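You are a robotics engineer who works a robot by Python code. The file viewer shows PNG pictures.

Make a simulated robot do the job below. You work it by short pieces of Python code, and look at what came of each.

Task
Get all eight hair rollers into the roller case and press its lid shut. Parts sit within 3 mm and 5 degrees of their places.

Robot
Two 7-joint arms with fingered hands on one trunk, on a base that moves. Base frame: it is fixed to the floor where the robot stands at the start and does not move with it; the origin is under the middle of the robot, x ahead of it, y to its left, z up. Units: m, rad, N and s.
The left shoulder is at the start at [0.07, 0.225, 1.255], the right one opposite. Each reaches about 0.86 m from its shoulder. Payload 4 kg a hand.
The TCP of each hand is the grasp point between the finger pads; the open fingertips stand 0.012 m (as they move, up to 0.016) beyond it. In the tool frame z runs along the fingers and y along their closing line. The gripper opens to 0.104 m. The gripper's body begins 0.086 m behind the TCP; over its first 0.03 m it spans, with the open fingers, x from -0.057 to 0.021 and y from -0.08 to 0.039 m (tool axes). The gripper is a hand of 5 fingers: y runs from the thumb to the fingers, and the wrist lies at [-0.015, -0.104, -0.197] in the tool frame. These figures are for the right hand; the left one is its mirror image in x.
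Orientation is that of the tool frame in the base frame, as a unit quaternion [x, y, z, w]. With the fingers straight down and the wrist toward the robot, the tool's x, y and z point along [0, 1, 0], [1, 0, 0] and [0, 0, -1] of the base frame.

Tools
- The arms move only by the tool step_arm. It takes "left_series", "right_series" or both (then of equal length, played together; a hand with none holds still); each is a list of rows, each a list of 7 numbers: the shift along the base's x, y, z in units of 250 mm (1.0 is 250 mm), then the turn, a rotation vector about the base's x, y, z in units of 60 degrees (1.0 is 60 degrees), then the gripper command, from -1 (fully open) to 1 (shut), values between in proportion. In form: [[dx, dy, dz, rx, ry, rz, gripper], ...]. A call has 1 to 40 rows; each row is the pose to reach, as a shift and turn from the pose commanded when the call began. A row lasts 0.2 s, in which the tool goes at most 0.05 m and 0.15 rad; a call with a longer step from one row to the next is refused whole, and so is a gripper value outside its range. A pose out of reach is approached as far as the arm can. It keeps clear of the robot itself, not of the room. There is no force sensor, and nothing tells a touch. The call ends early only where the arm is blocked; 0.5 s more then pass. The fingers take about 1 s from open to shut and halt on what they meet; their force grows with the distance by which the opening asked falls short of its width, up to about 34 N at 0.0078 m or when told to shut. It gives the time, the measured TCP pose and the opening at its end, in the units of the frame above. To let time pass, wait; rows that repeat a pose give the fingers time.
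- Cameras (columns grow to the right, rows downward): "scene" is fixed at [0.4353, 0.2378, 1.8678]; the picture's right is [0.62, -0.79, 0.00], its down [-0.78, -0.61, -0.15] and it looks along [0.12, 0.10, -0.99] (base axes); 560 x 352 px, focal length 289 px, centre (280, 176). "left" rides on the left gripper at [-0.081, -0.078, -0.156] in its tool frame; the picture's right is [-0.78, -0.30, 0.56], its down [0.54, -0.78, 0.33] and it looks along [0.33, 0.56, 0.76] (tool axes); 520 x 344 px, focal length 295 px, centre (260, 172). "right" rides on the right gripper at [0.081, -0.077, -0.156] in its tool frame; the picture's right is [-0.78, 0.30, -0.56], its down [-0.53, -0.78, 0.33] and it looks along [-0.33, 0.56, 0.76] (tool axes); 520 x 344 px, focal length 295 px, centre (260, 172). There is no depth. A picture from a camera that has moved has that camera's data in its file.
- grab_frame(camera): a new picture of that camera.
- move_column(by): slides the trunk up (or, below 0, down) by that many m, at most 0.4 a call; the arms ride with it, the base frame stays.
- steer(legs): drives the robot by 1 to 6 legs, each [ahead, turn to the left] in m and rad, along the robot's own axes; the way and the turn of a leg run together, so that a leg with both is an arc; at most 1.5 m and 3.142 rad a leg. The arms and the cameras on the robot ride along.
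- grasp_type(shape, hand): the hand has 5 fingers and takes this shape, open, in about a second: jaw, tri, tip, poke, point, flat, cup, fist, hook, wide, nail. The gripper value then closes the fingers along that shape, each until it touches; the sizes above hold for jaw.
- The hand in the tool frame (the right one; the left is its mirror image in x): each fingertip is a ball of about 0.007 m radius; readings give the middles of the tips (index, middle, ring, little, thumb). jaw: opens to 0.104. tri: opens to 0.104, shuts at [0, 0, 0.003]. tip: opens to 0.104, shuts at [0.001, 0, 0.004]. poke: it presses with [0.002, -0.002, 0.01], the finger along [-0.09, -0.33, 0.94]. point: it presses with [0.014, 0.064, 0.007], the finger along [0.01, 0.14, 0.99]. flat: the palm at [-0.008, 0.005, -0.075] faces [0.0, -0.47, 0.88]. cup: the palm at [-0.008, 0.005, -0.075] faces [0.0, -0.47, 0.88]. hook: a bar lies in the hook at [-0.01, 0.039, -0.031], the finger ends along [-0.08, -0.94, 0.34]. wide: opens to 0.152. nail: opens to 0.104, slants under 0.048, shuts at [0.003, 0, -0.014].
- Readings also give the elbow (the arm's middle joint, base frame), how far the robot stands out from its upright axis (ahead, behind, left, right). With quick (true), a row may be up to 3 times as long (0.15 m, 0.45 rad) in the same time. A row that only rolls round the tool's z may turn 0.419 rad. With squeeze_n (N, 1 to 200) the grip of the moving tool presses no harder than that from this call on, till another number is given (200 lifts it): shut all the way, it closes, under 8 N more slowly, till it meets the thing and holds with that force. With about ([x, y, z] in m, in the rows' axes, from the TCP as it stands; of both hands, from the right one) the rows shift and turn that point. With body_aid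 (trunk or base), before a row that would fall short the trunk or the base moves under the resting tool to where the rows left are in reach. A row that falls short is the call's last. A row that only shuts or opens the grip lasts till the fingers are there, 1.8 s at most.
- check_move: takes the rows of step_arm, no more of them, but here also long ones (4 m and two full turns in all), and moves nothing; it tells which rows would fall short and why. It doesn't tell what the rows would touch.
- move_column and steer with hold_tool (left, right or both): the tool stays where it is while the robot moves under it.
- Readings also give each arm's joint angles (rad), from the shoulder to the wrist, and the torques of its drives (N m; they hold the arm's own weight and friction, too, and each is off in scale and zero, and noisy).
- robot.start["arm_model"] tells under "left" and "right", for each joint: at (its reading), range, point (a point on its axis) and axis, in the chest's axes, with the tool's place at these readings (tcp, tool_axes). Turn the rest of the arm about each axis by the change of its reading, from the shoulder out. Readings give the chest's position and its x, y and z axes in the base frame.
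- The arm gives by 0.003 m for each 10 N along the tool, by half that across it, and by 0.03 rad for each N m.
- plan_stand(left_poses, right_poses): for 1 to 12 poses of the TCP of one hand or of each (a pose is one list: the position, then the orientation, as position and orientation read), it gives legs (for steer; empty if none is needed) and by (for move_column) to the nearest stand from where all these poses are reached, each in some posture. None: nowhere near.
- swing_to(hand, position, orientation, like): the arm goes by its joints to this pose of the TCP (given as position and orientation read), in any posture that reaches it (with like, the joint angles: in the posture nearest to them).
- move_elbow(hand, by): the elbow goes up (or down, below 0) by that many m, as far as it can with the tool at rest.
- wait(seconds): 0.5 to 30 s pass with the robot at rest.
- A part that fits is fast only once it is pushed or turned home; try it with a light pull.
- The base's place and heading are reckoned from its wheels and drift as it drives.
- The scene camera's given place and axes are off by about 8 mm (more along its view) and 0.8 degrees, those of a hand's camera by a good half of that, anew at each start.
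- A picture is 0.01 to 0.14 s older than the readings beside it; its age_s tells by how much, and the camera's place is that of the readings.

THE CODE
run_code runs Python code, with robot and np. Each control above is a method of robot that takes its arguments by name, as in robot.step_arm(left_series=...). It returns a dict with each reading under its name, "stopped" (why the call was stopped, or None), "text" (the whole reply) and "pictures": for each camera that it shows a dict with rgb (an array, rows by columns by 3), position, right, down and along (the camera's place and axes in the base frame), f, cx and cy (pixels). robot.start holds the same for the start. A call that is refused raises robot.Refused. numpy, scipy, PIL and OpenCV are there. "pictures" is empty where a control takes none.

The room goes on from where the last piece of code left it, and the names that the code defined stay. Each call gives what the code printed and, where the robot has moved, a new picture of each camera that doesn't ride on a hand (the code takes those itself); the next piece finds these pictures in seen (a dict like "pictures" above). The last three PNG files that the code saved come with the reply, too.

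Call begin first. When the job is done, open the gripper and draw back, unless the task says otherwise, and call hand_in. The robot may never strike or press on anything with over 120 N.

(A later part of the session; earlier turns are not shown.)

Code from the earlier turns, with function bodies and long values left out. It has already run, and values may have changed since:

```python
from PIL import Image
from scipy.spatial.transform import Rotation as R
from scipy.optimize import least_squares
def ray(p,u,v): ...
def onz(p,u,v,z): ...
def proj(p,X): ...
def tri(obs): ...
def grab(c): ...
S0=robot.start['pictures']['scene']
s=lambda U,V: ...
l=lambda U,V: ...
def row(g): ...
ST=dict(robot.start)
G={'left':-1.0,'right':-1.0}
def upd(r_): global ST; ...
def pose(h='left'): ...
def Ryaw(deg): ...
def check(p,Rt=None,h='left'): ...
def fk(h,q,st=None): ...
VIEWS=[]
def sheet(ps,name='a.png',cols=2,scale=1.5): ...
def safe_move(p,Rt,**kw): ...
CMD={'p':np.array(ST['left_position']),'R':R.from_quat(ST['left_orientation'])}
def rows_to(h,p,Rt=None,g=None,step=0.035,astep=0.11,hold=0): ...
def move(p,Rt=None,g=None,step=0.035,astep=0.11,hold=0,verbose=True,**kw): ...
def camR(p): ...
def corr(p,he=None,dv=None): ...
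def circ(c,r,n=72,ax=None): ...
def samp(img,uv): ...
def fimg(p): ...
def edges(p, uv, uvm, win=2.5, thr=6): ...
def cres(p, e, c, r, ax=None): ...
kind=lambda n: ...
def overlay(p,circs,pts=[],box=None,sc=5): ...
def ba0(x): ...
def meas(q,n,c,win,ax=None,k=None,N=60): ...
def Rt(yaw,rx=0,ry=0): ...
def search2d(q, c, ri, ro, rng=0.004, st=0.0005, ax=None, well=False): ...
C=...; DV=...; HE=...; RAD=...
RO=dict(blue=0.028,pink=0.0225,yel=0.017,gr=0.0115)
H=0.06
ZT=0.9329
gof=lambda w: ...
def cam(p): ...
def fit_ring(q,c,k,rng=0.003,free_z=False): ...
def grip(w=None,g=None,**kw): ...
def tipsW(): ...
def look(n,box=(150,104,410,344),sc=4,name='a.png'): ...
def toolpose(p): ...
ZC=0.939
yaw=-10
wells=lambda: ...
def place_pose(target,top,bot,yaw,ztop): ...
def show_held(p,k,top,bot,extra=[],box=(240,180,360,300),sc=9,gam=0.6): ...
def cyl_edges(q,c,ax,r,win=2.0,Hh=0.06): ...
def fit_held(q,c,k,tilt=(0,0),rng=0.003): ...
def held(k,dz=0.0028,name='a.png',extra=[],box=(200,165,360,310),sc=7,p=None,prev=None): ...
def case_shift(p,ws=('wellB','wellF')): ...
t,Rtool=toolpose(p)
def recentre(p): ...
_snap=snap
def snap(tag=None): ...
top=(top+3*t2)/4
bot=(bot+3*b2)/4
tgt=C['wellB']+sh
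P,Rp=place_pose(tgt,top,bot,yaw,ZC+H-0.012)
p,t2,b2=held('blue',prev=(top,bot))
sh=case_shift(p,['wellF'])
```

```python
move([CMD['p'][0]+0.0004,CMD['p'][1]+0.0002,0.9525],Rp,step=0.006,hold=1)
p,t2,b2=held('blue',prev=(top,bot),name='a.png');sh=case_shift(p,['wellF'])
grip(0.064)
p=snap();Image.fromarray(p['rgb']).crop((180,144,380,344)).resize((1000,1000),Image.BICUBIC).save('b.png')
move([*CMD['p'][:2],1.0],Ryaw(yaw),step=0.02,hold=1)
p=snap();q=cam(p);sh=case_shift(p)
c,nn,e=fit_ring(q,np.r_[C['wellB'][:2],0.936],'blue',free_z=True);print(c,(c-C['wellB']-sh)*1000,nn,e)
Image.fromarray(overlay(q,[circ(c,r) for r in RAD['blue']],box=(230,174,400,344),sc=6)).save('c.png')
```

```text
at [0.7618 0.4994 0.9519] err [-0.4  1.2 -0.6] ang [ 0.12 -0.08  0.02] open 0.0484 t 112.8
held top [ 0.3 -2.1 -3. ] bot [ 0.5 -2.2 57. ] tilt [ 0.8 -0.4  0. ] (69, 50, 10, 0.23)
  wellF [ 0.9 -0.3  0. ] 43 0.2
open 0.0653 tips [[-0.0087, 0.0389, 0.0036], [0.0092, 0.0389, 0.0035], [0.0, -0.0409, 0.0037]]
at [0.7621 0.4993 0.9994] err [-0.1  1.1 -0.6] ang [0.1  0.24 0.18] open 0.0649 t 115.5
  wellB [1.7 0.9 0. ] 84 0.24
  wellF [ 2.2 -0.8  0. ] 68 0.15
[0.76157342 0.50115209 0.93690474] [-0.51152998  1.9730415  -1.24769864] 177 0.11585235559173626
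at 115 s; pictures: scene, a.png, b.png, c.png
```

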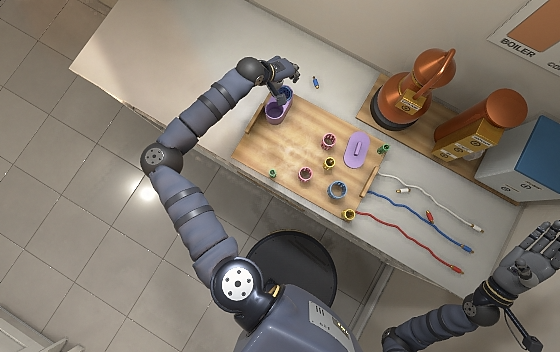

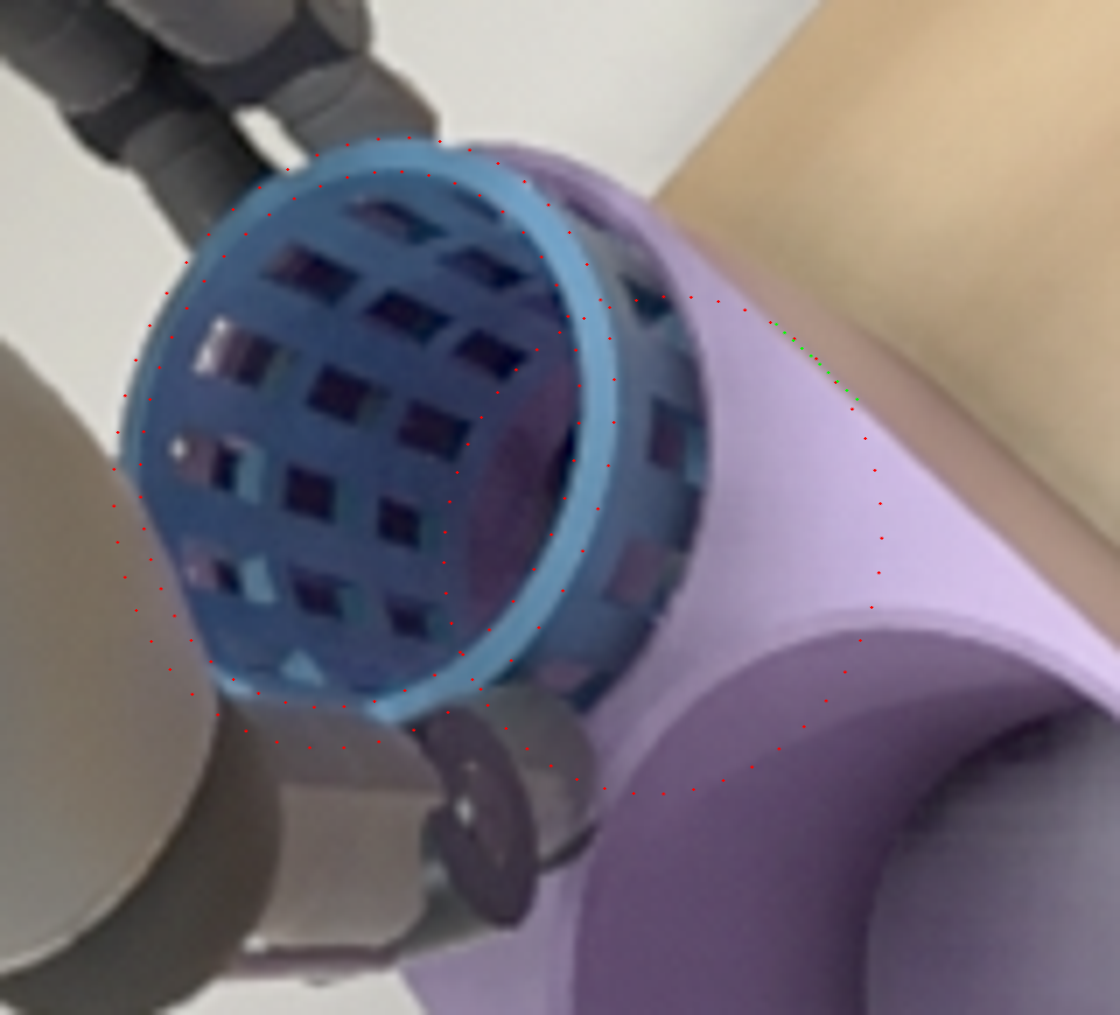

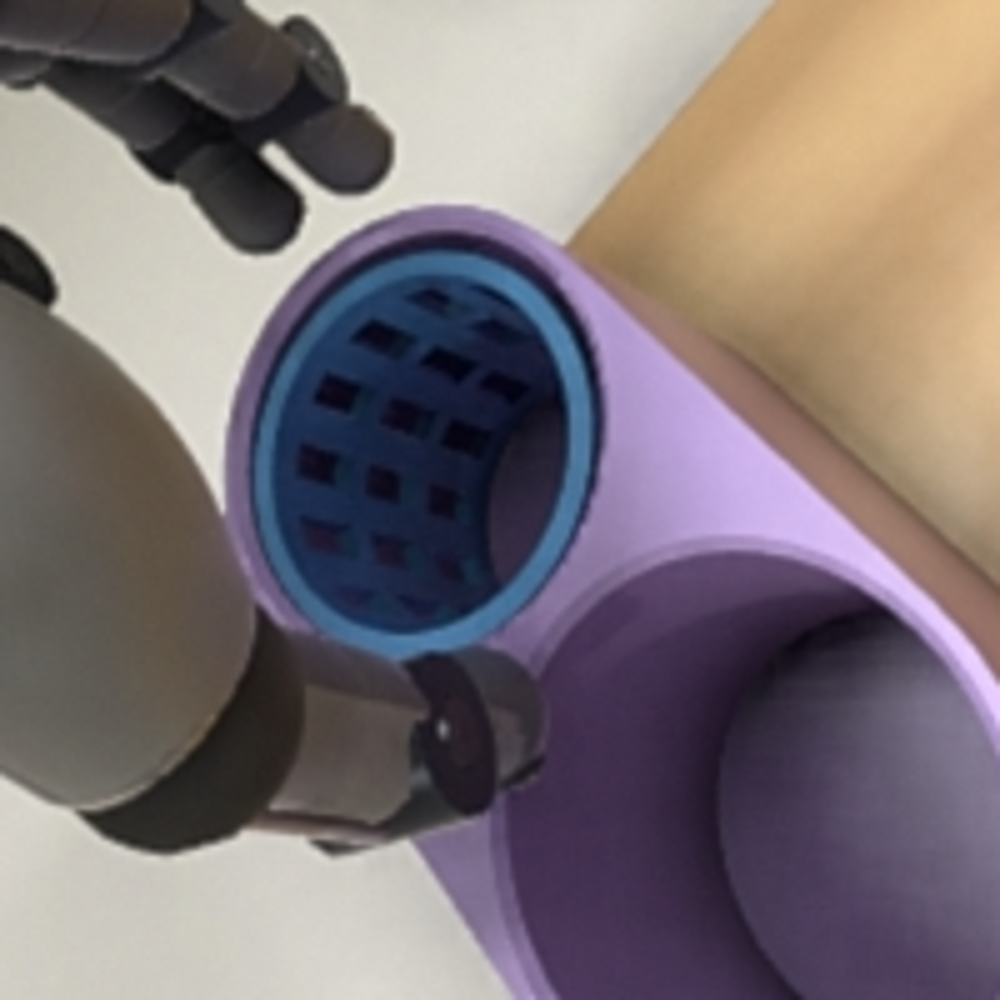

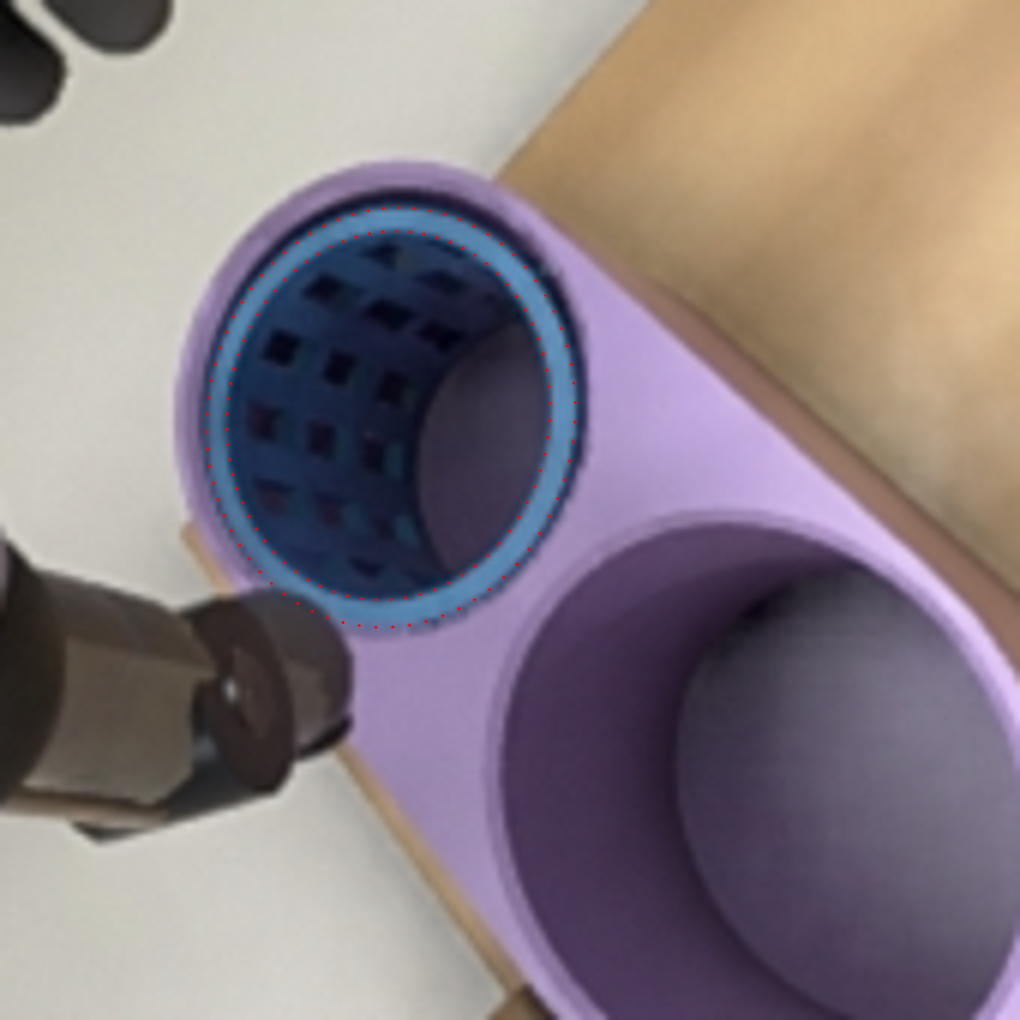

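```python
def stad(x,a,r,z,n=120,ax=None):
    per=4*a+2*np.pi*r;s=np.arange(n)/n*per;P=np.zeros((n,3))
    for i,t in enumerate(s):
        if t<2*a: P[i,:2]=(-a+t,-r)
        elif t<2*a+np.pi*r: u=(t-2*a)/r-np.pi/2;P[i,:2]=(a+r*np.cos(u),r*np.sin(u))
        elif t<4*a+np.pi*r: P[i,:2]=(a-(t-2*a-np.pi*r),r)
        else: u=(t-4*a-np.pi*r)/r+np.pi/2;P[i,:2]=(-a+r*np.cos(u),r*np.sin(u))
    A=R.from_euler('z',x[2])
    if ax is not None: A=ax*A
    return A.apply(P)+[x[0],x[1],z]
def sres(p,e,x,a,r,z,ax=None):
    A=R.from_euler('z',x[2])
    if ax is not None: A=ax*A
    A=A.as_matrix();M=np.array([p['right'],p['down'],p['along']]);K=np.array([[p['f'],0,p['cx']],[0,p['f'],p['cy']],[0,0,1]])
    Hi=np.linalg.inv(K@M@np.c_[A[:,0],A[:,1],np.array([x[0],x[1],z])-p['position']])
    def rad(e):
        w=np.c_[e,np.ones(len(e))]@Hi.T;w=w[:,:2]/w[:,2:];return np.hypot(np.maximum(abs(w[:,0])-a,0),w[:,1])
    f=rad(e);gx=(rad(e+[.05,0])-f)/.05;gy=(rad(e+[0,.05])-f)/.05
    return (f-r)/np.hypot(gx,gy)
def sedges(q,x,a,r,z,win,ax=None,n=160):
    img=fimg(q);uv=proj(q,stad(x,a,r,z,n,ax))
    t=np.roll(uv,-1,0)-np.roll(uv,1,0);nn=np.c_[t[:,1],-t[:,0]];nn/=np.linalg.norm(nn,axis=1)[:,None];nn*=np.sign(((uv-uv.mean(0))*nn).sum(1))[:,None]
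    s=np.arange(-win-1,win+1.01,0.25);pr=samp(img,uv[:,None]+nn[:,None]*s[None,:,None]);ss=s[2:-2]
    # purple brightness: B-G is high on the purple top, low on everything else
    pu=pr[...,2]-pr[...,1]+0.25*(pr[...,0]-pr[...,1]);g=pu[:,:-4]-pu[:,4:];out=[]
    for i in range(n):
        k=np.argmax(g[i])
        if k<2 or k>len(ss)-3 or g[i,k]<6: continue
        w=np.clip(g[i]-0.6*g[i,k],0,None)*(abs(ss-ss[k])<1.5);e=uv[i]+nn[i]*(w@ss/w.sum())
        if 1<e[0]<519 and 1<e[1]<343: out.append(e)
    return np.array(out).reshape(-1,2)
rob=lambda d,s=0.5:np.sign(d)*np.sqrt(np.log1p((d/s)**2))*s
m=(C['wellB']+C['wellF'])/2;d=C['wellB']-C['wellF'];x=np.array([m[0],m[1],np.arctan2(d[1],d[0]),0.0326,0.033,0.9395])
vi=[0,1,2,3,14,15,16];qs=[corr(VIEWS[i],HE,DV[i]) for i in vi]
for win in (2.5,2,1.5):
    EE=[sedges(q,x[:3],*x[3:],win) for q in qs]
    o=least_squares(lambda x:np.concatenate([rob(sres(q,e,x[:3],*x[3:])) for q,e in zip(qs,EE)]),x,x_scale=[.001,.001,.02,.001,.001,.001]);x=o.x
    print(np.round(x,5),len(o.fun),np.median(abs(o.fun)))
CASE0=x.copy();CS=x[3:].copy()
print('old wells mid',m,np.degrees(np.arctan2(d[1],d[0])),np.degrees(x[2]))
def fit_case(q,x0,wins=(3,2,1.5)):
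    x=np.array(x0[:3])
    for win in wins:
        e=sedges(q,x,*CS,win);o=least_squares(lambda x:rob(sres(q,e,x,*CS)),x,x_scale=[.001,.001,.02]);x=o.x
    return x,e,float(np.median(abs(o.fun)))
sheet([overlay(q,[stad(x[:3],*CS)],[e]) for q,e in zip(qs,EE)],'a.png',4,1.3)
move([0.715,0.50,1.0],Ryaw(-10),hold=1)
p=snap();q=cam(p);xc,e,md=fit_case(q,CASE0);print((xc-CASE0[:3])*[1000,1000,57.3],len(e),md,p.get('d'))
c,nn,e_=fit_ring(q,np.r_[C['wellB'][:2],0.9365],'blue');print(c,nn,e_)
Image.fromarray(overlay(q,[stad(xc,*CS)]+[circ(c,r) for r in RAD['blue']],[e],box=(240,130,420,310),sc=6)).save('b.png')
```

```text
[0.72798 0.49377 0.15923 0.03252 0.03336 0.93953] 1089 0.13989554064400228
[0.72798 0.49377 0.15919 0.03252 0.03336 0.93952] 1089 0.1421804538905281
[0.72798 0.49377 0.15917 0.03252 0.03336 0.93952] 1090 0.14260633788666577
old wells mid [0.72794784 0.4938563  0.93815244] 9.141347605022577 9.119821898662472
at [0.7157 0.4992 0.9987] err [ 0.7 -0.8 -1.3] ang [0.03 0.32 0.02] open 0.0649 t 116.4
[ 0.81847529 -0.04632138  1.36567035] 153 0.14379398595255155 [-0.00083002 -0.00058252  0.00089302]
[0.76080524 0.50141728 0.9365    ] 158 0.20930833306083768
at 116 s; pictures: scene, a.png, b.png
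```

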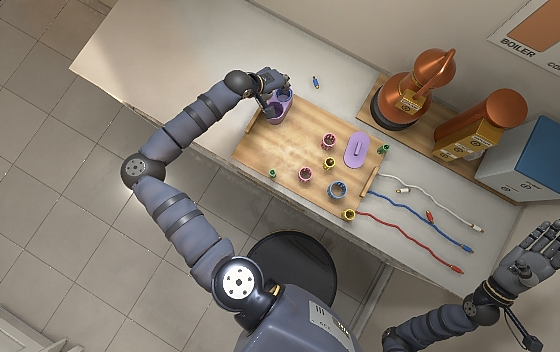

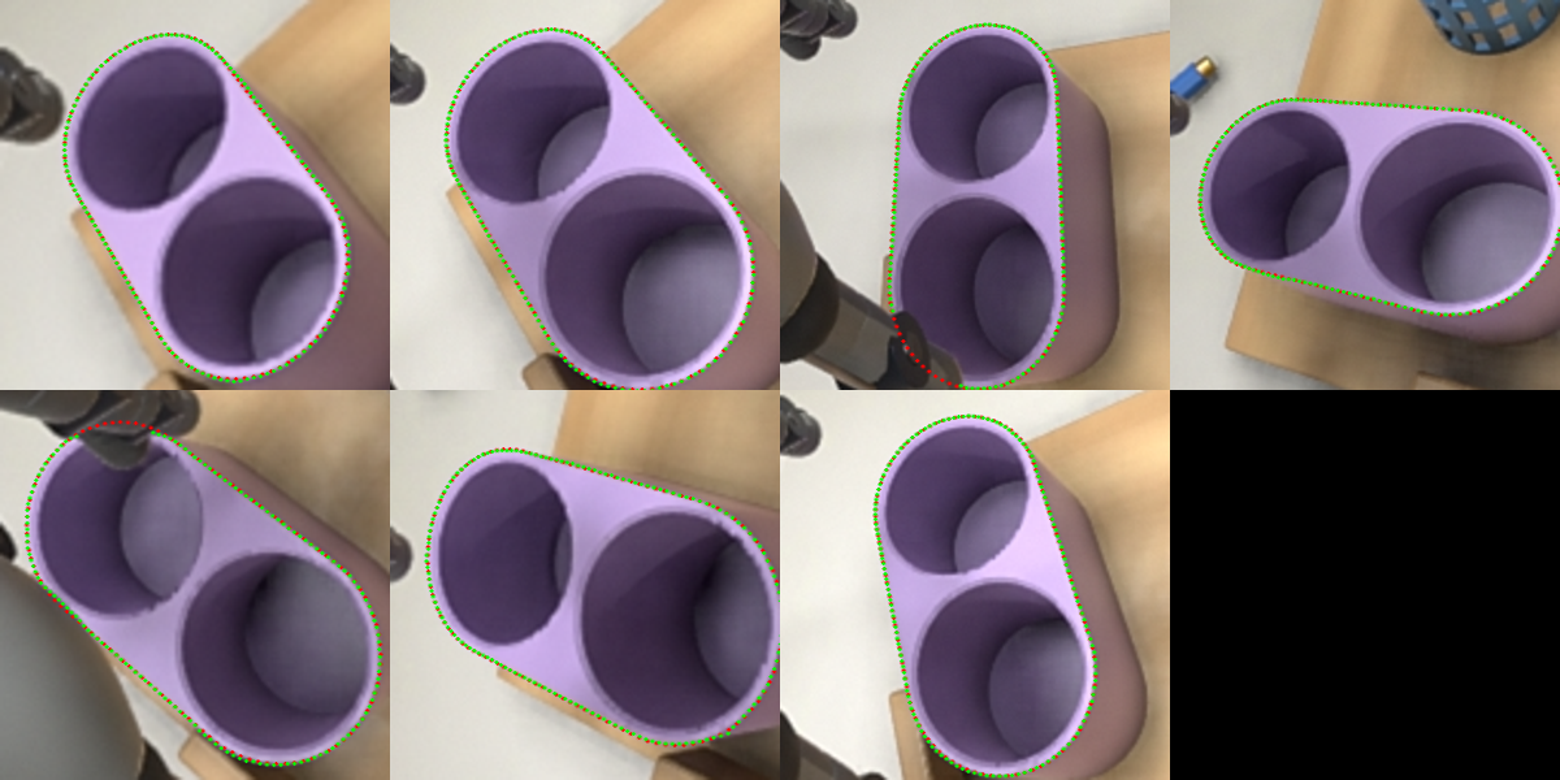

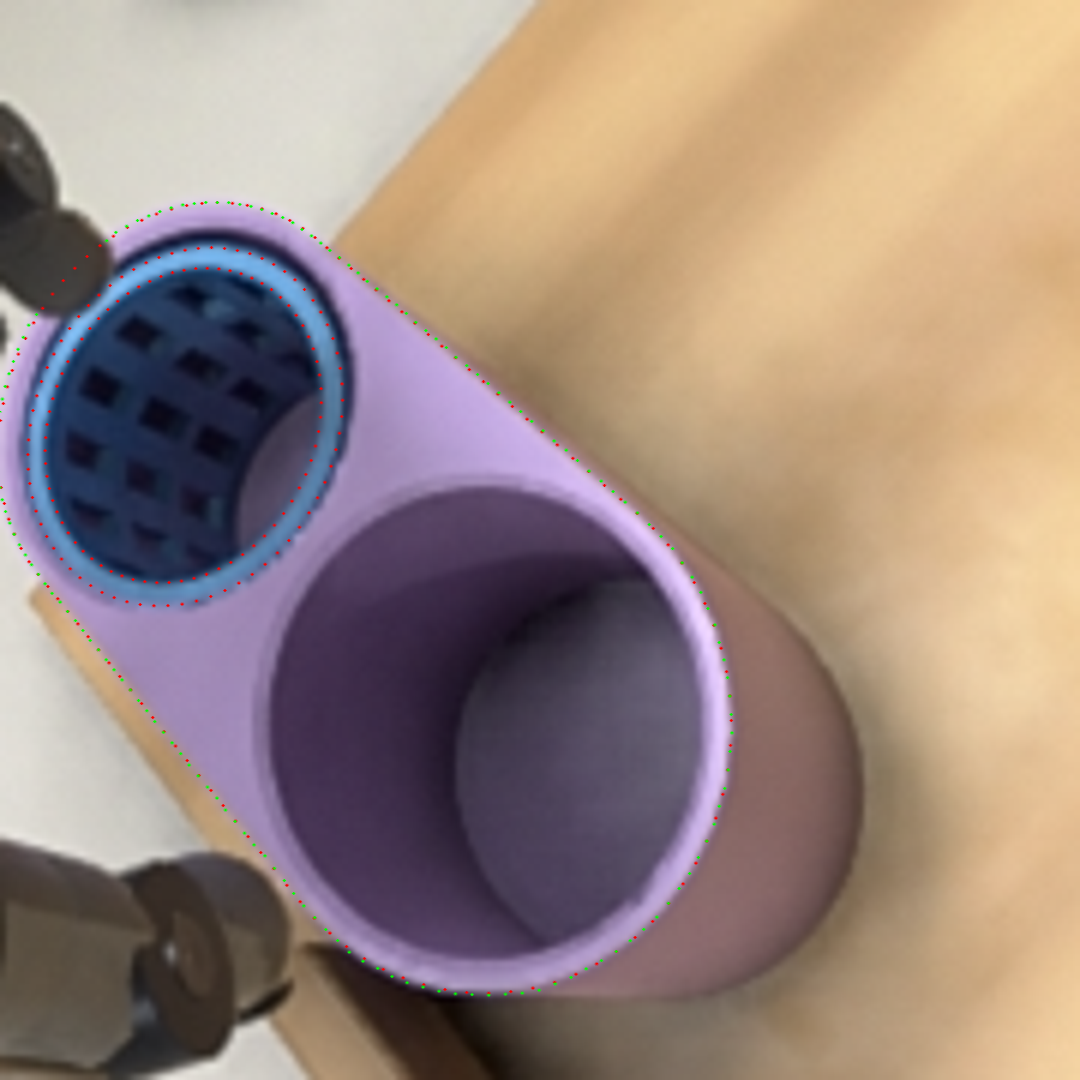

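```python
CASE=xc.copy();ZC=0.9395;ZIN=0.9365;ZG=0.9312;ZTR=1.02
def wellc(x,w):
    s=1 if w=='wellB' else -1
    return np.array([x[0]+s*CS[0]*np.cos(x[2]),x[1]+s*CS[0]*np.sin(x[2]),ZC])
def pick(n,yaw,extra_open=0.02):
    k=kind(n)
    if CMD['p'][2]<0.995: move([*CMD['p'][:2],1.0],CMD['R'],step=0.02,verbose=False)
    if not safe_move([*C[n][:2],1.0],Ryaw(yaw),g=gof(2*RO[k]+extra_open),verbose=False): return None
    if not safe_move([*C[n][:2],0.957],Ryaw(yaw),step=0.02,hold=1,verbose=False): return None
    c,ok=look(n,name='a.png')
    if not ok: print('not where expected');return None
    c=(c*2+C[n])/3
    Pxy=c-Ryaw(yaw).apply([0.0002,-0.0008,0])
    move([*Pxy[:2],ZG],Ryaw(yaw),step=0.012,hold=1)
    p=snap();c2,nn,e=fit_ring(cam(p),c,k);print(' before closing',np.round((c2-c)*1000,1),nn,round(e,2))
    if nn<60 or np.linalg.norm(c2-c)>0.003: print('moved');return None
    grip(g=1.0,squeeze_n=6)
    move([*Pxy[:2],ZG+0.02],Ryaw(yaw),step=0.008,verbose=False)
    move([*Pxy[:2],ZTR],Ryaw(yaw),step=0.02,hold=1)
    p,top,bot=held(k,dz=ZT-ZG+0.0005,name='a.png')
    return top,bot
def hover(k,w,tb,yaw=-10,gap=0.006,tgt_off=np.zeros(3)):
    global CASE
    top,bot=tb
    P,Rp=place_pose(wellc(CASE,w)+tgt_off,top,bot,yaw,ZTR+0.002)
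    if not safe_move(P,Rp,step=0.03,hold=1,verbose=False): return None
    p,t1,b1=held(k,prev=(top,bot),name=None)
    x,e,md=fit_case(cam(p),CASE);print(' case',np.round((x-CASE)*[1000,1000,57.3],1),len(e),round(md,2))
    if len(e)<60 or md>0.4: Image.fromarray(p['rgb']).save('b.png');return None
    CASE=x
    P,Rp=place_pose(wellc(CASE,w)+tgt_off,t1,b1,yaw,ZC+H+gap);move(P,Rp,step=0.01,hold=1)
    return assess(k,w,(t1,b1))
def assess(k,w,tb,name='b.png'):
    global CASE
    p=snap();x,e,md=fit_case(cam(p),CASE);print(' case',np.round((x-CASE)*[1000,1000,57.3],1),len(e),round(md,2));CASE=x
    p,t2,b2=held(k,prev=tb,p=p,name=name,extra=[stad(x,*CS)],box=(205,170,405,344),sc=6);t,Rtool=toolpose(p)
    print(' bottom vs well',np.round((t+Rtool.apply(b2)-wellc(x,w))*1000,1),'top',np.round((t+Rtool.apply(t2)-wellc(x,w))*1000,1))
    return t2,b2
tb=pick('blueF',-40)
if tb: tb=hover('blue','wellF',tb)
```

```text
blueF [0.6167 0.1517 0.9329] d [-0.3 -0.1  0. ] 128 0.17
at [0.6166 0.1514 0.9303] err [-0.6  0.4 -0.9] ang [0.1  0.05 0.31] open 0.0752 t 121.1
 before closing [ 1.  -0.3  0. ] 131 0.22
open 0.0502 tips [[-0.0096, 0.0315, 0.0034], [0.0088, 0.0324, 0.0036], [0.0003, -0.0337, 0.0028]]
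at [0.6165 0.1516 1.0209] err [-0.7  0.6  0.9] ang [0.21 0.1  0.31] open 0.0494 t 125.0
held top [ 0.2 -0.4 -1.8] bot [ 0.3 -0.3 58.2] tilt [ 0.3 -0.   0. ] (59, 39, 49, 0.24)
held top [-0.1 -0.9 -2.4] bot [-1.3 -1.3 57.6] tilt [-1.   0.6  0. ] (64, 62, 50, 0.29)
 case [ 1.2 -0.5 -0. ] 114 0.13
at [0.6988 0.488  1.0029] err [-0.1  0.7 -0.2] ang [-0.23  0.07  0.02] open 0.0493 t 128.9
 case [-0.   0.4  0.1] 106 0.12
held top [-0.2 -1.1 -2.8] bot [-1.5 -1.6 57.1] tilt [-0.3  0.3  0. ] (71, 60, 48, 0.22)
 bottom vs well [-0.5 -0.7  6.3] top [-0.2 -0.4 66.3]
at 129 s; pictures: scene, a.png, b.png
```

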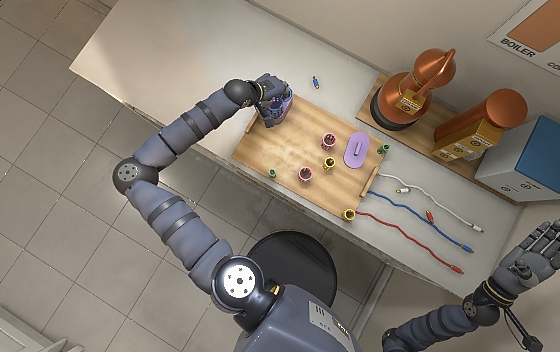

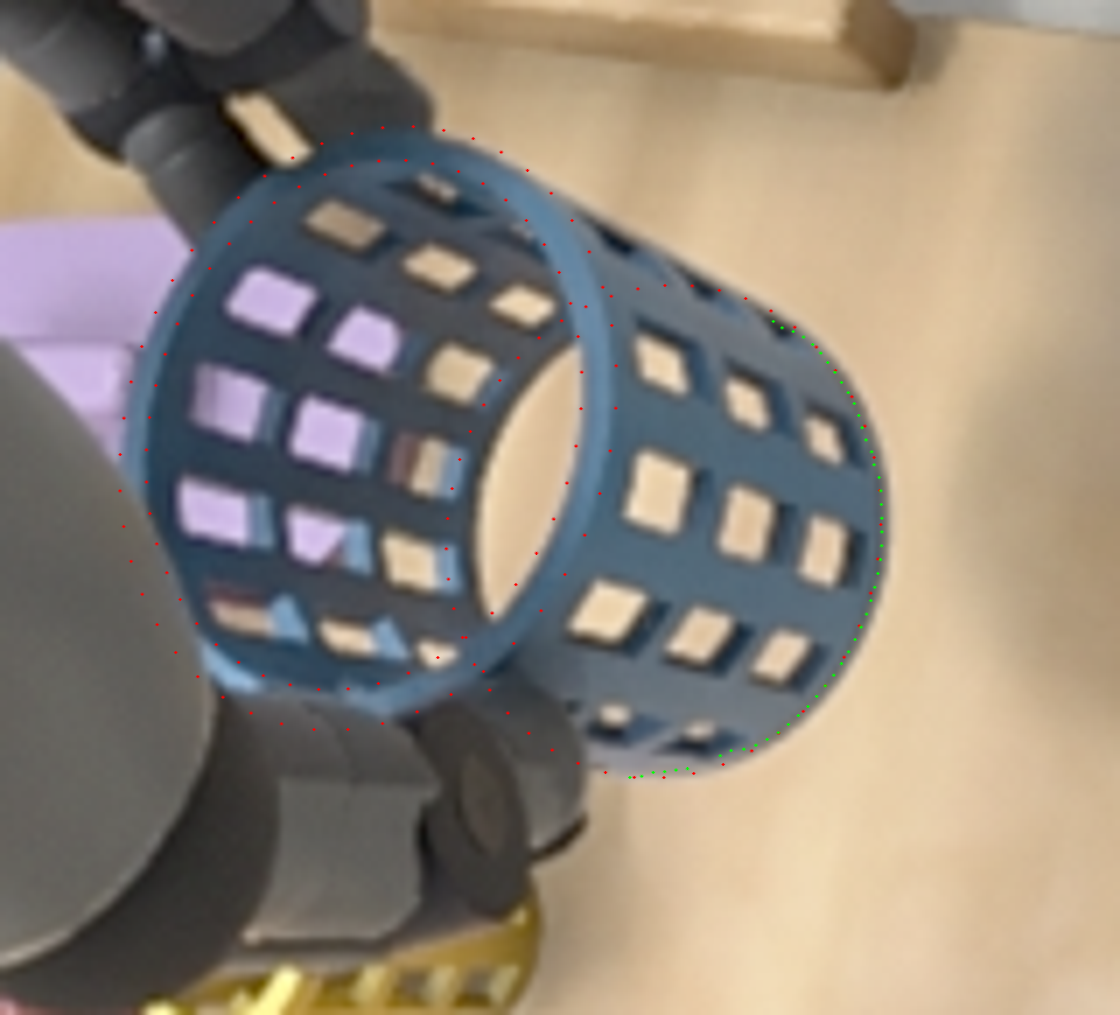

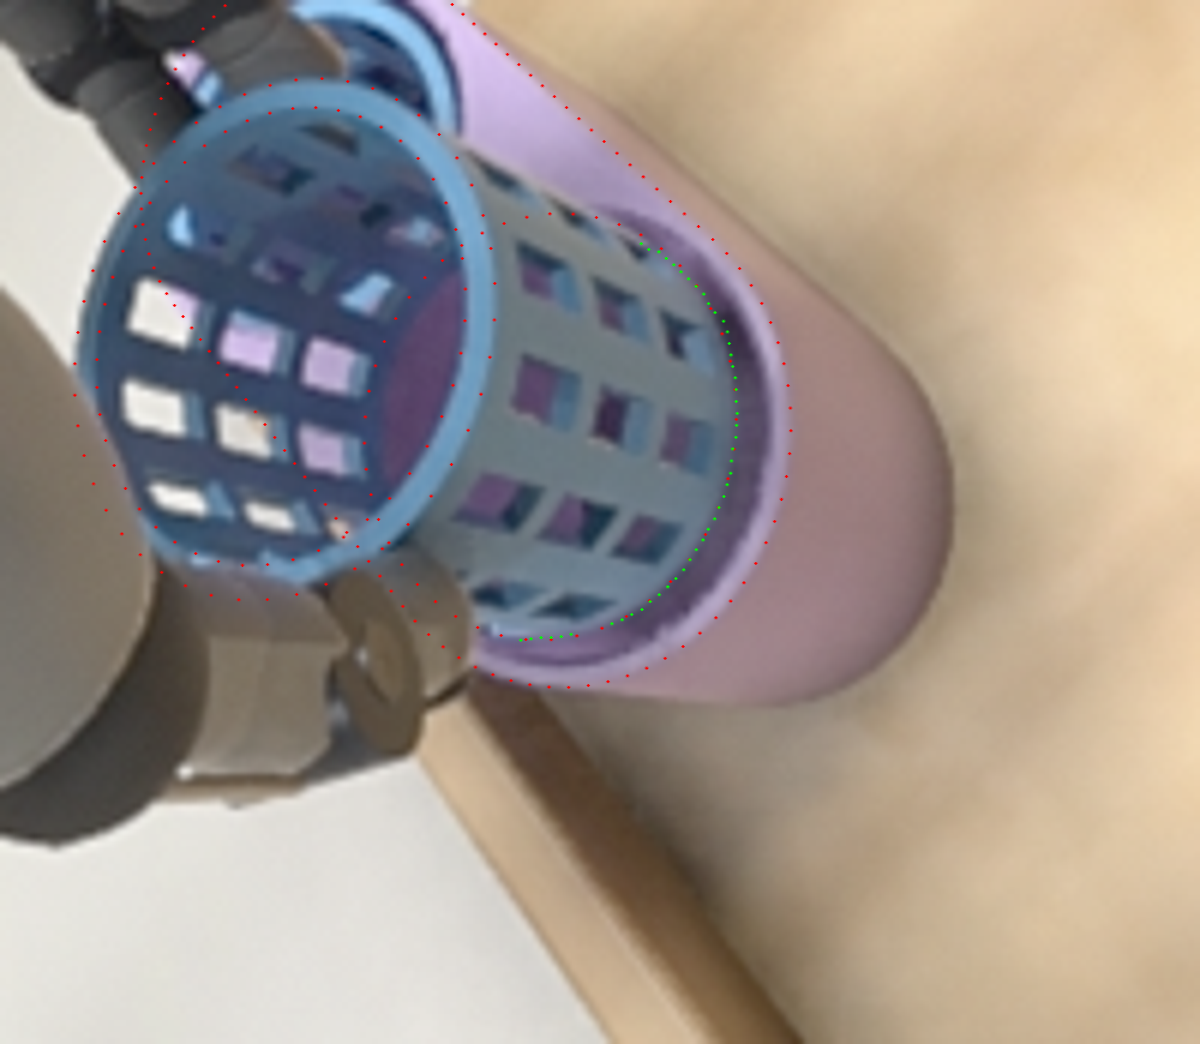

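```python
def case_now(tag=''):
    global CASE
    p=snap();x,e,md=fit_case(cam(p),CASE);print(' case',tag,np.round((x-CASE)*[1000,1000,57.3],1),len(e),round(md,2));return p,x
def insert(k,w,tb,yaw=-10,zrel=0.952,tgt_off=np.zeros(3)):
    top,bot=tb
    P,Rp=place_pose(wellc(CASE,w)+tgt_off,top,bot,yaw,ZC+H+0.004);move(P,Rp,step=0.005,hold=1,verbose=False)
    move([P[0],P[1],P[2]-0.016],Rp,step=0.004,hold=1,verbose=False)
    p,x=case_now('in');p,t2,b2=held(k,prev=tb,p=p,name='a.png')
    if np.linalg.norm(t2-top)>0.002 or np.linalg.norm(x[:2]-CASE[:2])>0.003: print('caught?');return False
    move([P[0],P[1],zrel],Rp,step=0.006,hold=1)
    p,x=case_now('low');p,t2,b2=held(k,prev=tb,p=p,name='a.png');t,Rtool=toolpose(p)
    print(' top vs well',np.round((t+Rtool.apply(t2)-wellc(x,w))*1000,1))
    return True
def release(k,extra=0.007,n=6):
    w0=ST['left_opening'];ws=np.linspace(w0,2*RO[k]+extra,n)
    r_=upd(robot.step_arm(left_series=[row(gof(w)) for w in ws]));G['left']=gof(ws[-1]);print(' released',r_['left_opening'],r_['clock'])
def survey(contents,yaw=-10,pos=(0.715,0.515,1.0),name='c.png'):
    global CASE
    move([*CMD['p'][:2],0.995],Ryaw(yaw),step=0.015,verbose=False)
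    move(pos,Ryaw(yaw),hold=1,verbose=False)
    p=snap();q=cam(p);x,e,md=fit_case(q,CASE);print(' case',np.round((x-CASE)*[1000,1000,57.3],1),len(e),round(md,2));CASE=x
    cs=[stad(x,*CS)];out={}
    for w,ks in contents.items():
        for k in ks:
            c,nn,e_=fit_ring(q,np.r_[wellc(x,w)[:2],ZIN],k,rng=0.004);out[w,k]=c-wellc(x,w);print(w,k,np.round((c-wellc(x,w))[:2]*1000,1),nn,round(e_,2));cs+=[circ(c,r,36) for r in RAD[k]]
    uv=proj(q,cs[0]);m=uv.mean(0).astype(int)
    Image.fromarray(overlay(q,cs,box=(m[0]-80,m[1]-80,m[0]+80,m[1]+80),sc=7)).save(name)
    return out
if insert('blue','wellF',tb):
    release('blue');case_now('released')
    OFFS=survey(dict(wellB=['blue'],wellF=['blue']))
```

```text
case in [-12.5   4.3 -20. ] 13 0.35
held top [-1.8 -0.8 -2.8] bot [-2.7  0.7 57.1] tilt [-0.1 -1.9  0. ] (47, 40, 0, 0.42)
caught?
at 131 s; pictures: scene, a.png
```

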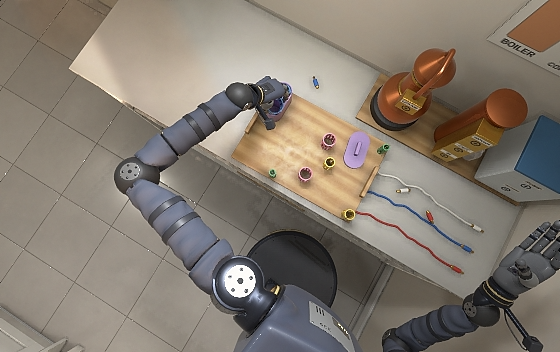

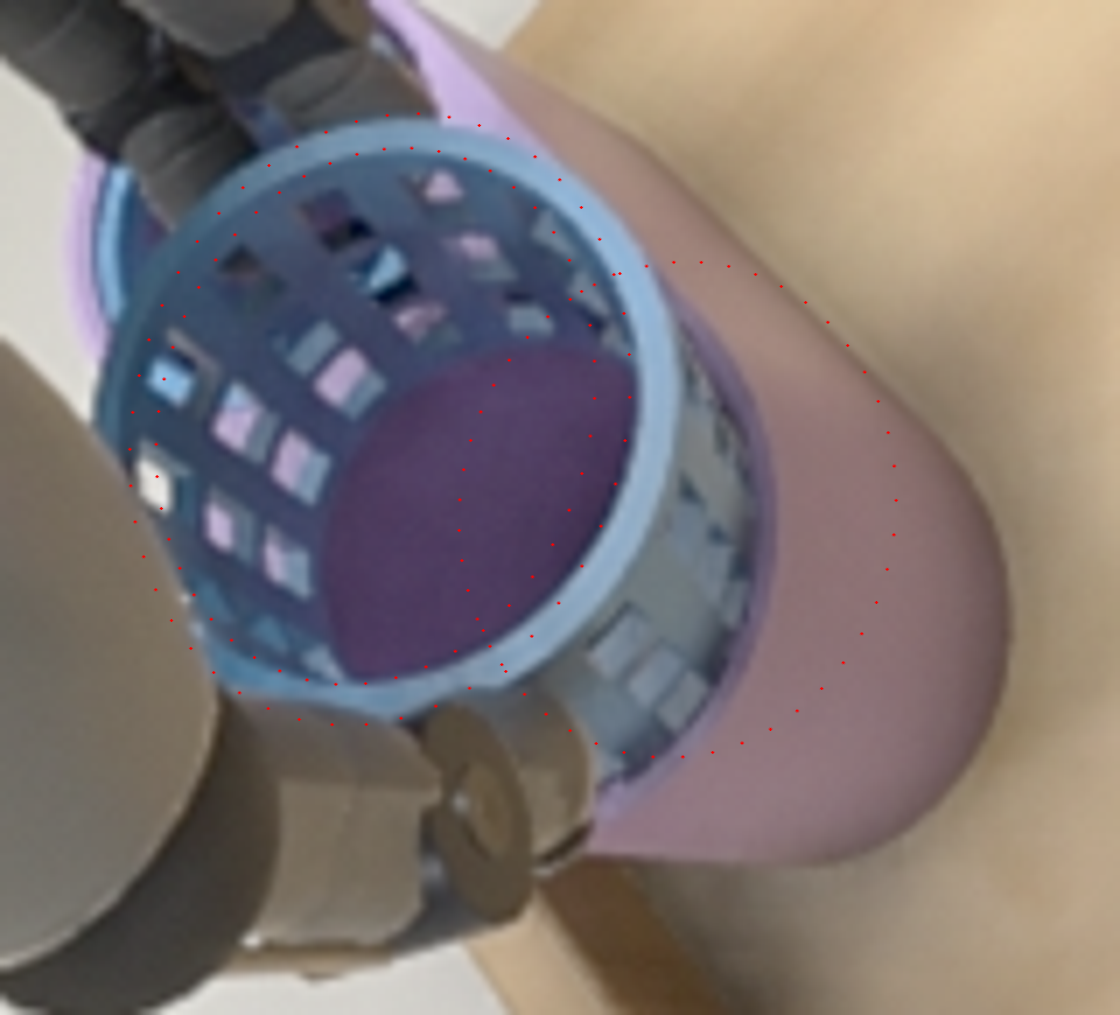

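```python
p=snap();q=cam(p);print(ST['left_opening'],ST['left_fingertips'],CMD['p'],ST['left_position'],ST['left_joint torques'])
Image.fromarray(overlay(q,[stad(CASE,*CS),stad(CASE,CS[0],CS[1],0.873)],box=(130,64,460,344),sc=4)).save('a.png')
S1=grab('scene');sheet([np.array(Image.fromarray(s_['rgb']).crop((245,70,315,140))) for s_ in (S0,S1)],'b.png',2,9)
PC=p
```

```text
0.0495 [[-0.0085, 0.0305, 0.0043], [0.0089, 0.0316, 0.0031], [0.025, -0.0047, -0.0655], [0.0374, -0.0065, -0.0703], [0.0003, -0.0337, 0.0028]] [0.69910817 0.48771268 0.98466839] [0.698, 0.4871, 0.9858] [7.65, 7.15, 6.66, -0.73, -0.05, 0.46, -0.01]
at 131 s; pictures: a.png, b.png
```

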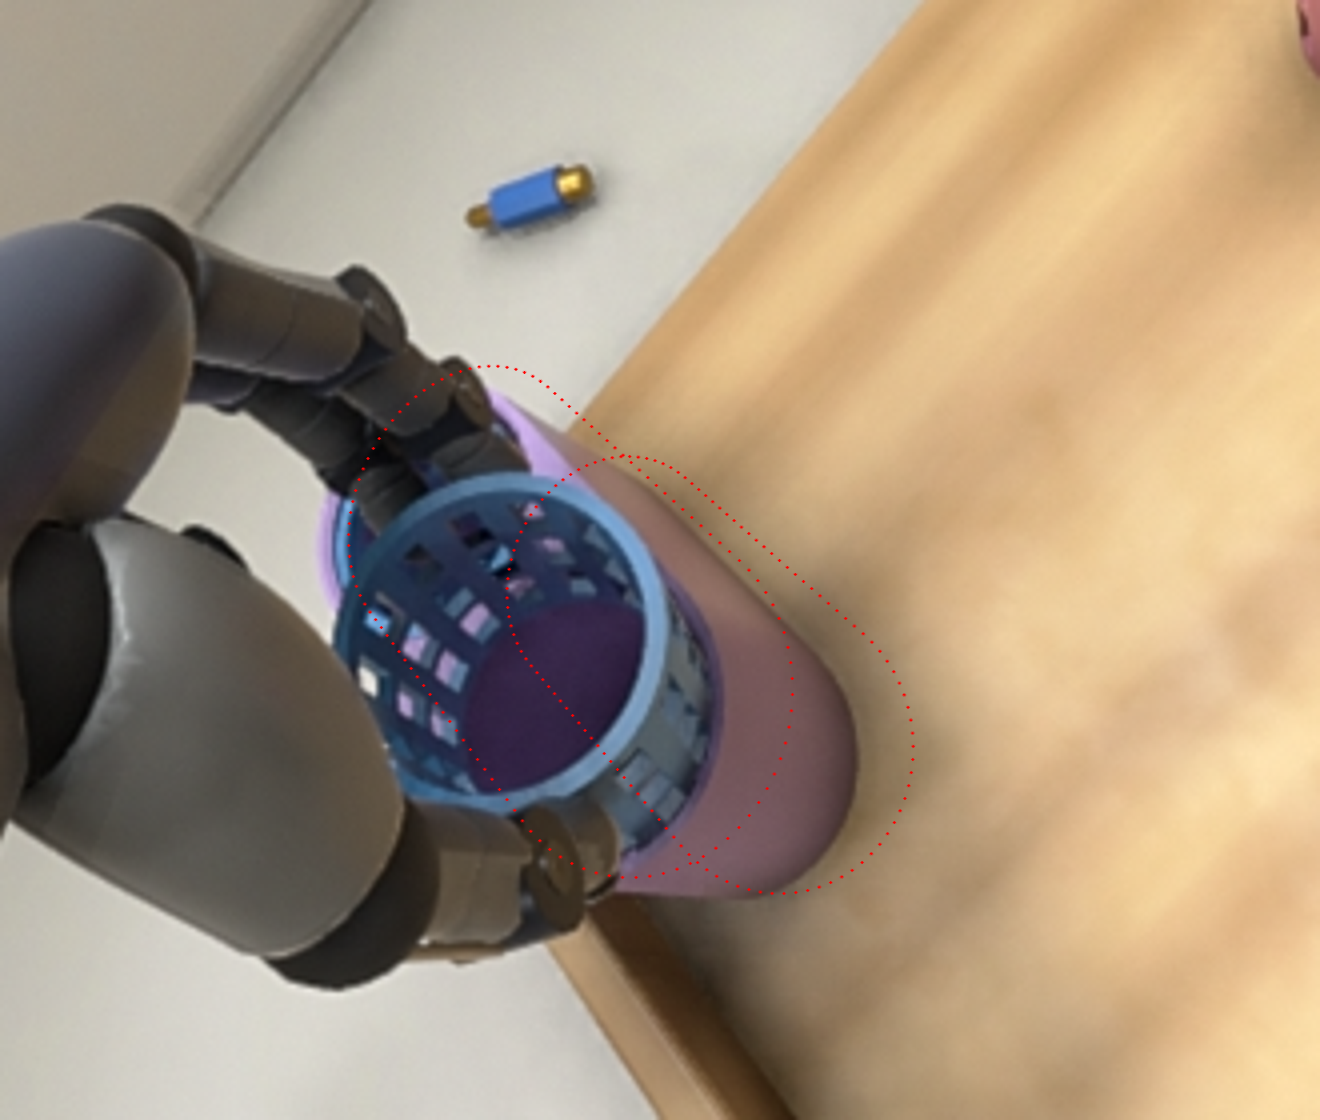

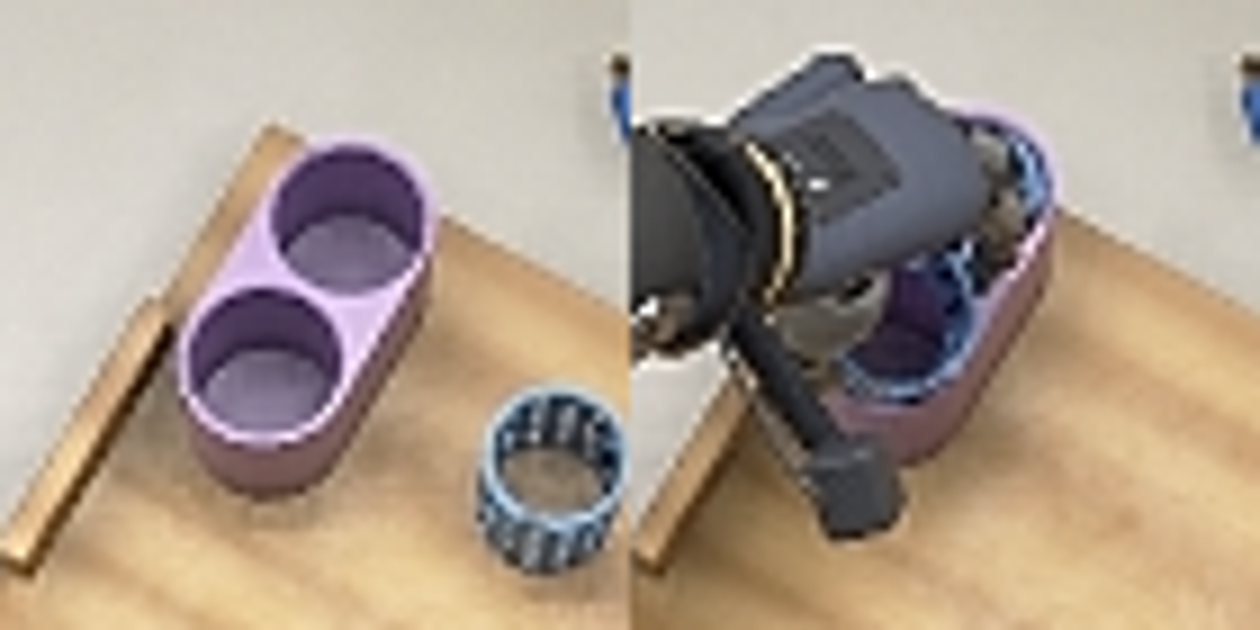

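```python
move([*CMD['p'][:2],1.0],CMD['R'],step=0.004,verbose=False)
move([*CMD['p'][:2],1.03],CMD['R'],step=0.01,hold=1)
p=snap();q=cam(p);print(ST['left_opening'],ST['left_fingertips'])
x,e,md=fit_case(q,CASE+[0.0,0.009,-0.12],wins=(8,5,3,2,1.5));print((x-CASE)*[1000,1000,57.3],len(e),md)
Image.fromarray(overlay(q,[stad(x,*CS)],box=(180,140,410,344),sc=5)).save('a.png')
```

```text
at [0.6991 0.4878 1.0305] err [-0.   0.1  0.5] ang [-0.33  0.26  0.02] open 0.0492 t 133.2
0.0492 [[-0.0085, 0.0305, 0.0043], [0.0088, 0.0311, 0.0038], [0.025, -0.0047, -0.0655], [0.0374, -0.0065, -0.0703], [0.0003, -0.0337, 0.0028]]
[ 5.34459006  9.95734646 -2.06948501] 114 0.160868574048431
at 133 s; pictures: scene, a.png
```

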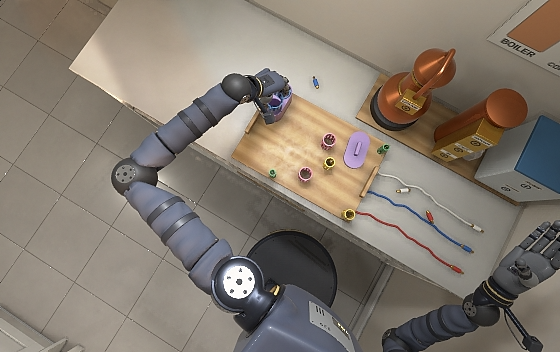

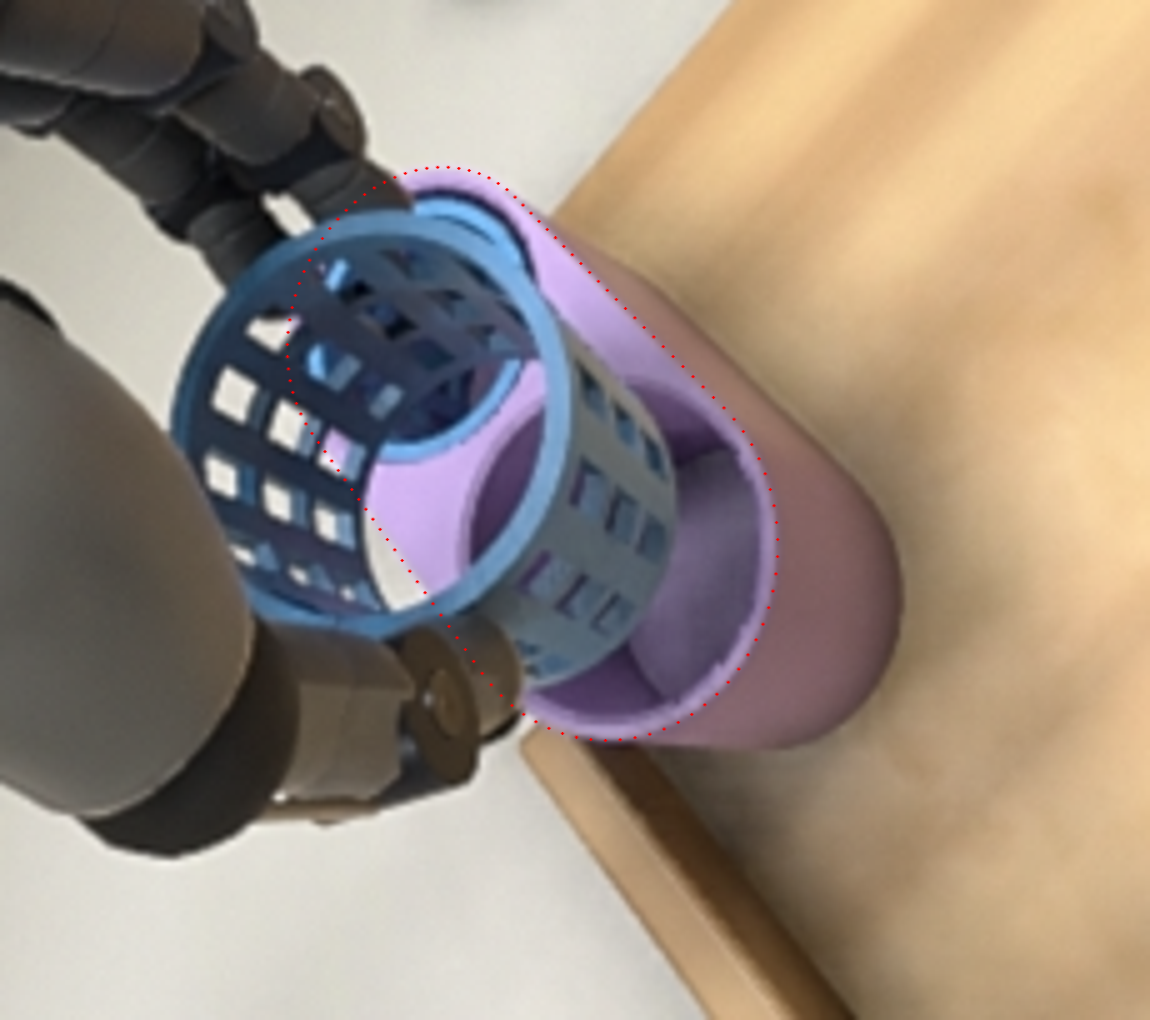

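```python
CASE=x.copy();LOG=[]
_snap2=snap
def snap(tag=None):
    p=_snap2(tag);p['cmd']=CMD['p'].copy();LOG.append(p);return p
move([0.63,0.40,1.03],CMD['R'],step=0.02,hold=1)
p=snap();q=cam(p);t,Rtool=toolpose(p)
best=[]
for a in (12,15,18,21):
    top=np.array([0,-0.001,-0.002]);bot=top+H*np.array([np.sin(np.radians(a)),0,np.cos(np.radians(a))])
    _,t2,b2=held('blue',p=p,prev=(top,bot),name=None);best.append((t2,b2))
_,t2,b2=held('blue',p=p,prev=best[1])
```

```text
at [0.6296 0.3991 1.03  ] err [-0.4 -0.9  0. ] ang [-0.26  0.17  0.18] open 0.0492 t 134.8
held top [-2.  -1.  -2.5] bot [10.6  3.  56. ] tilt [12.3 -6.4  0. ] (53, 51, 38, 0.31)
held top [-2.  -1.  -2.5] bot [10.6  2.9 56. ] tilt [12.3 -6.4  0. ] (53, 51, 38, 0.31)
held top [-2.  -1.  -2.6] bot [10.6  3.  56. ] tilt [12.2 -6.4  0. ] (53, 52, 39, 0.32)
held top [-1.4 -1.  -1.9] bot [19.  -0.3 54.6] tilt [20.5 -4.6  0. ] (40, 33, 12, 0.33)
held top [-2.1 -1.2 -3. ] bot [10.4  2.8 55.5] tilt [12.2 -6.4  0. ] (53, 51, 38, 0.29)
at 135 s; pictures: scene, a.png
```

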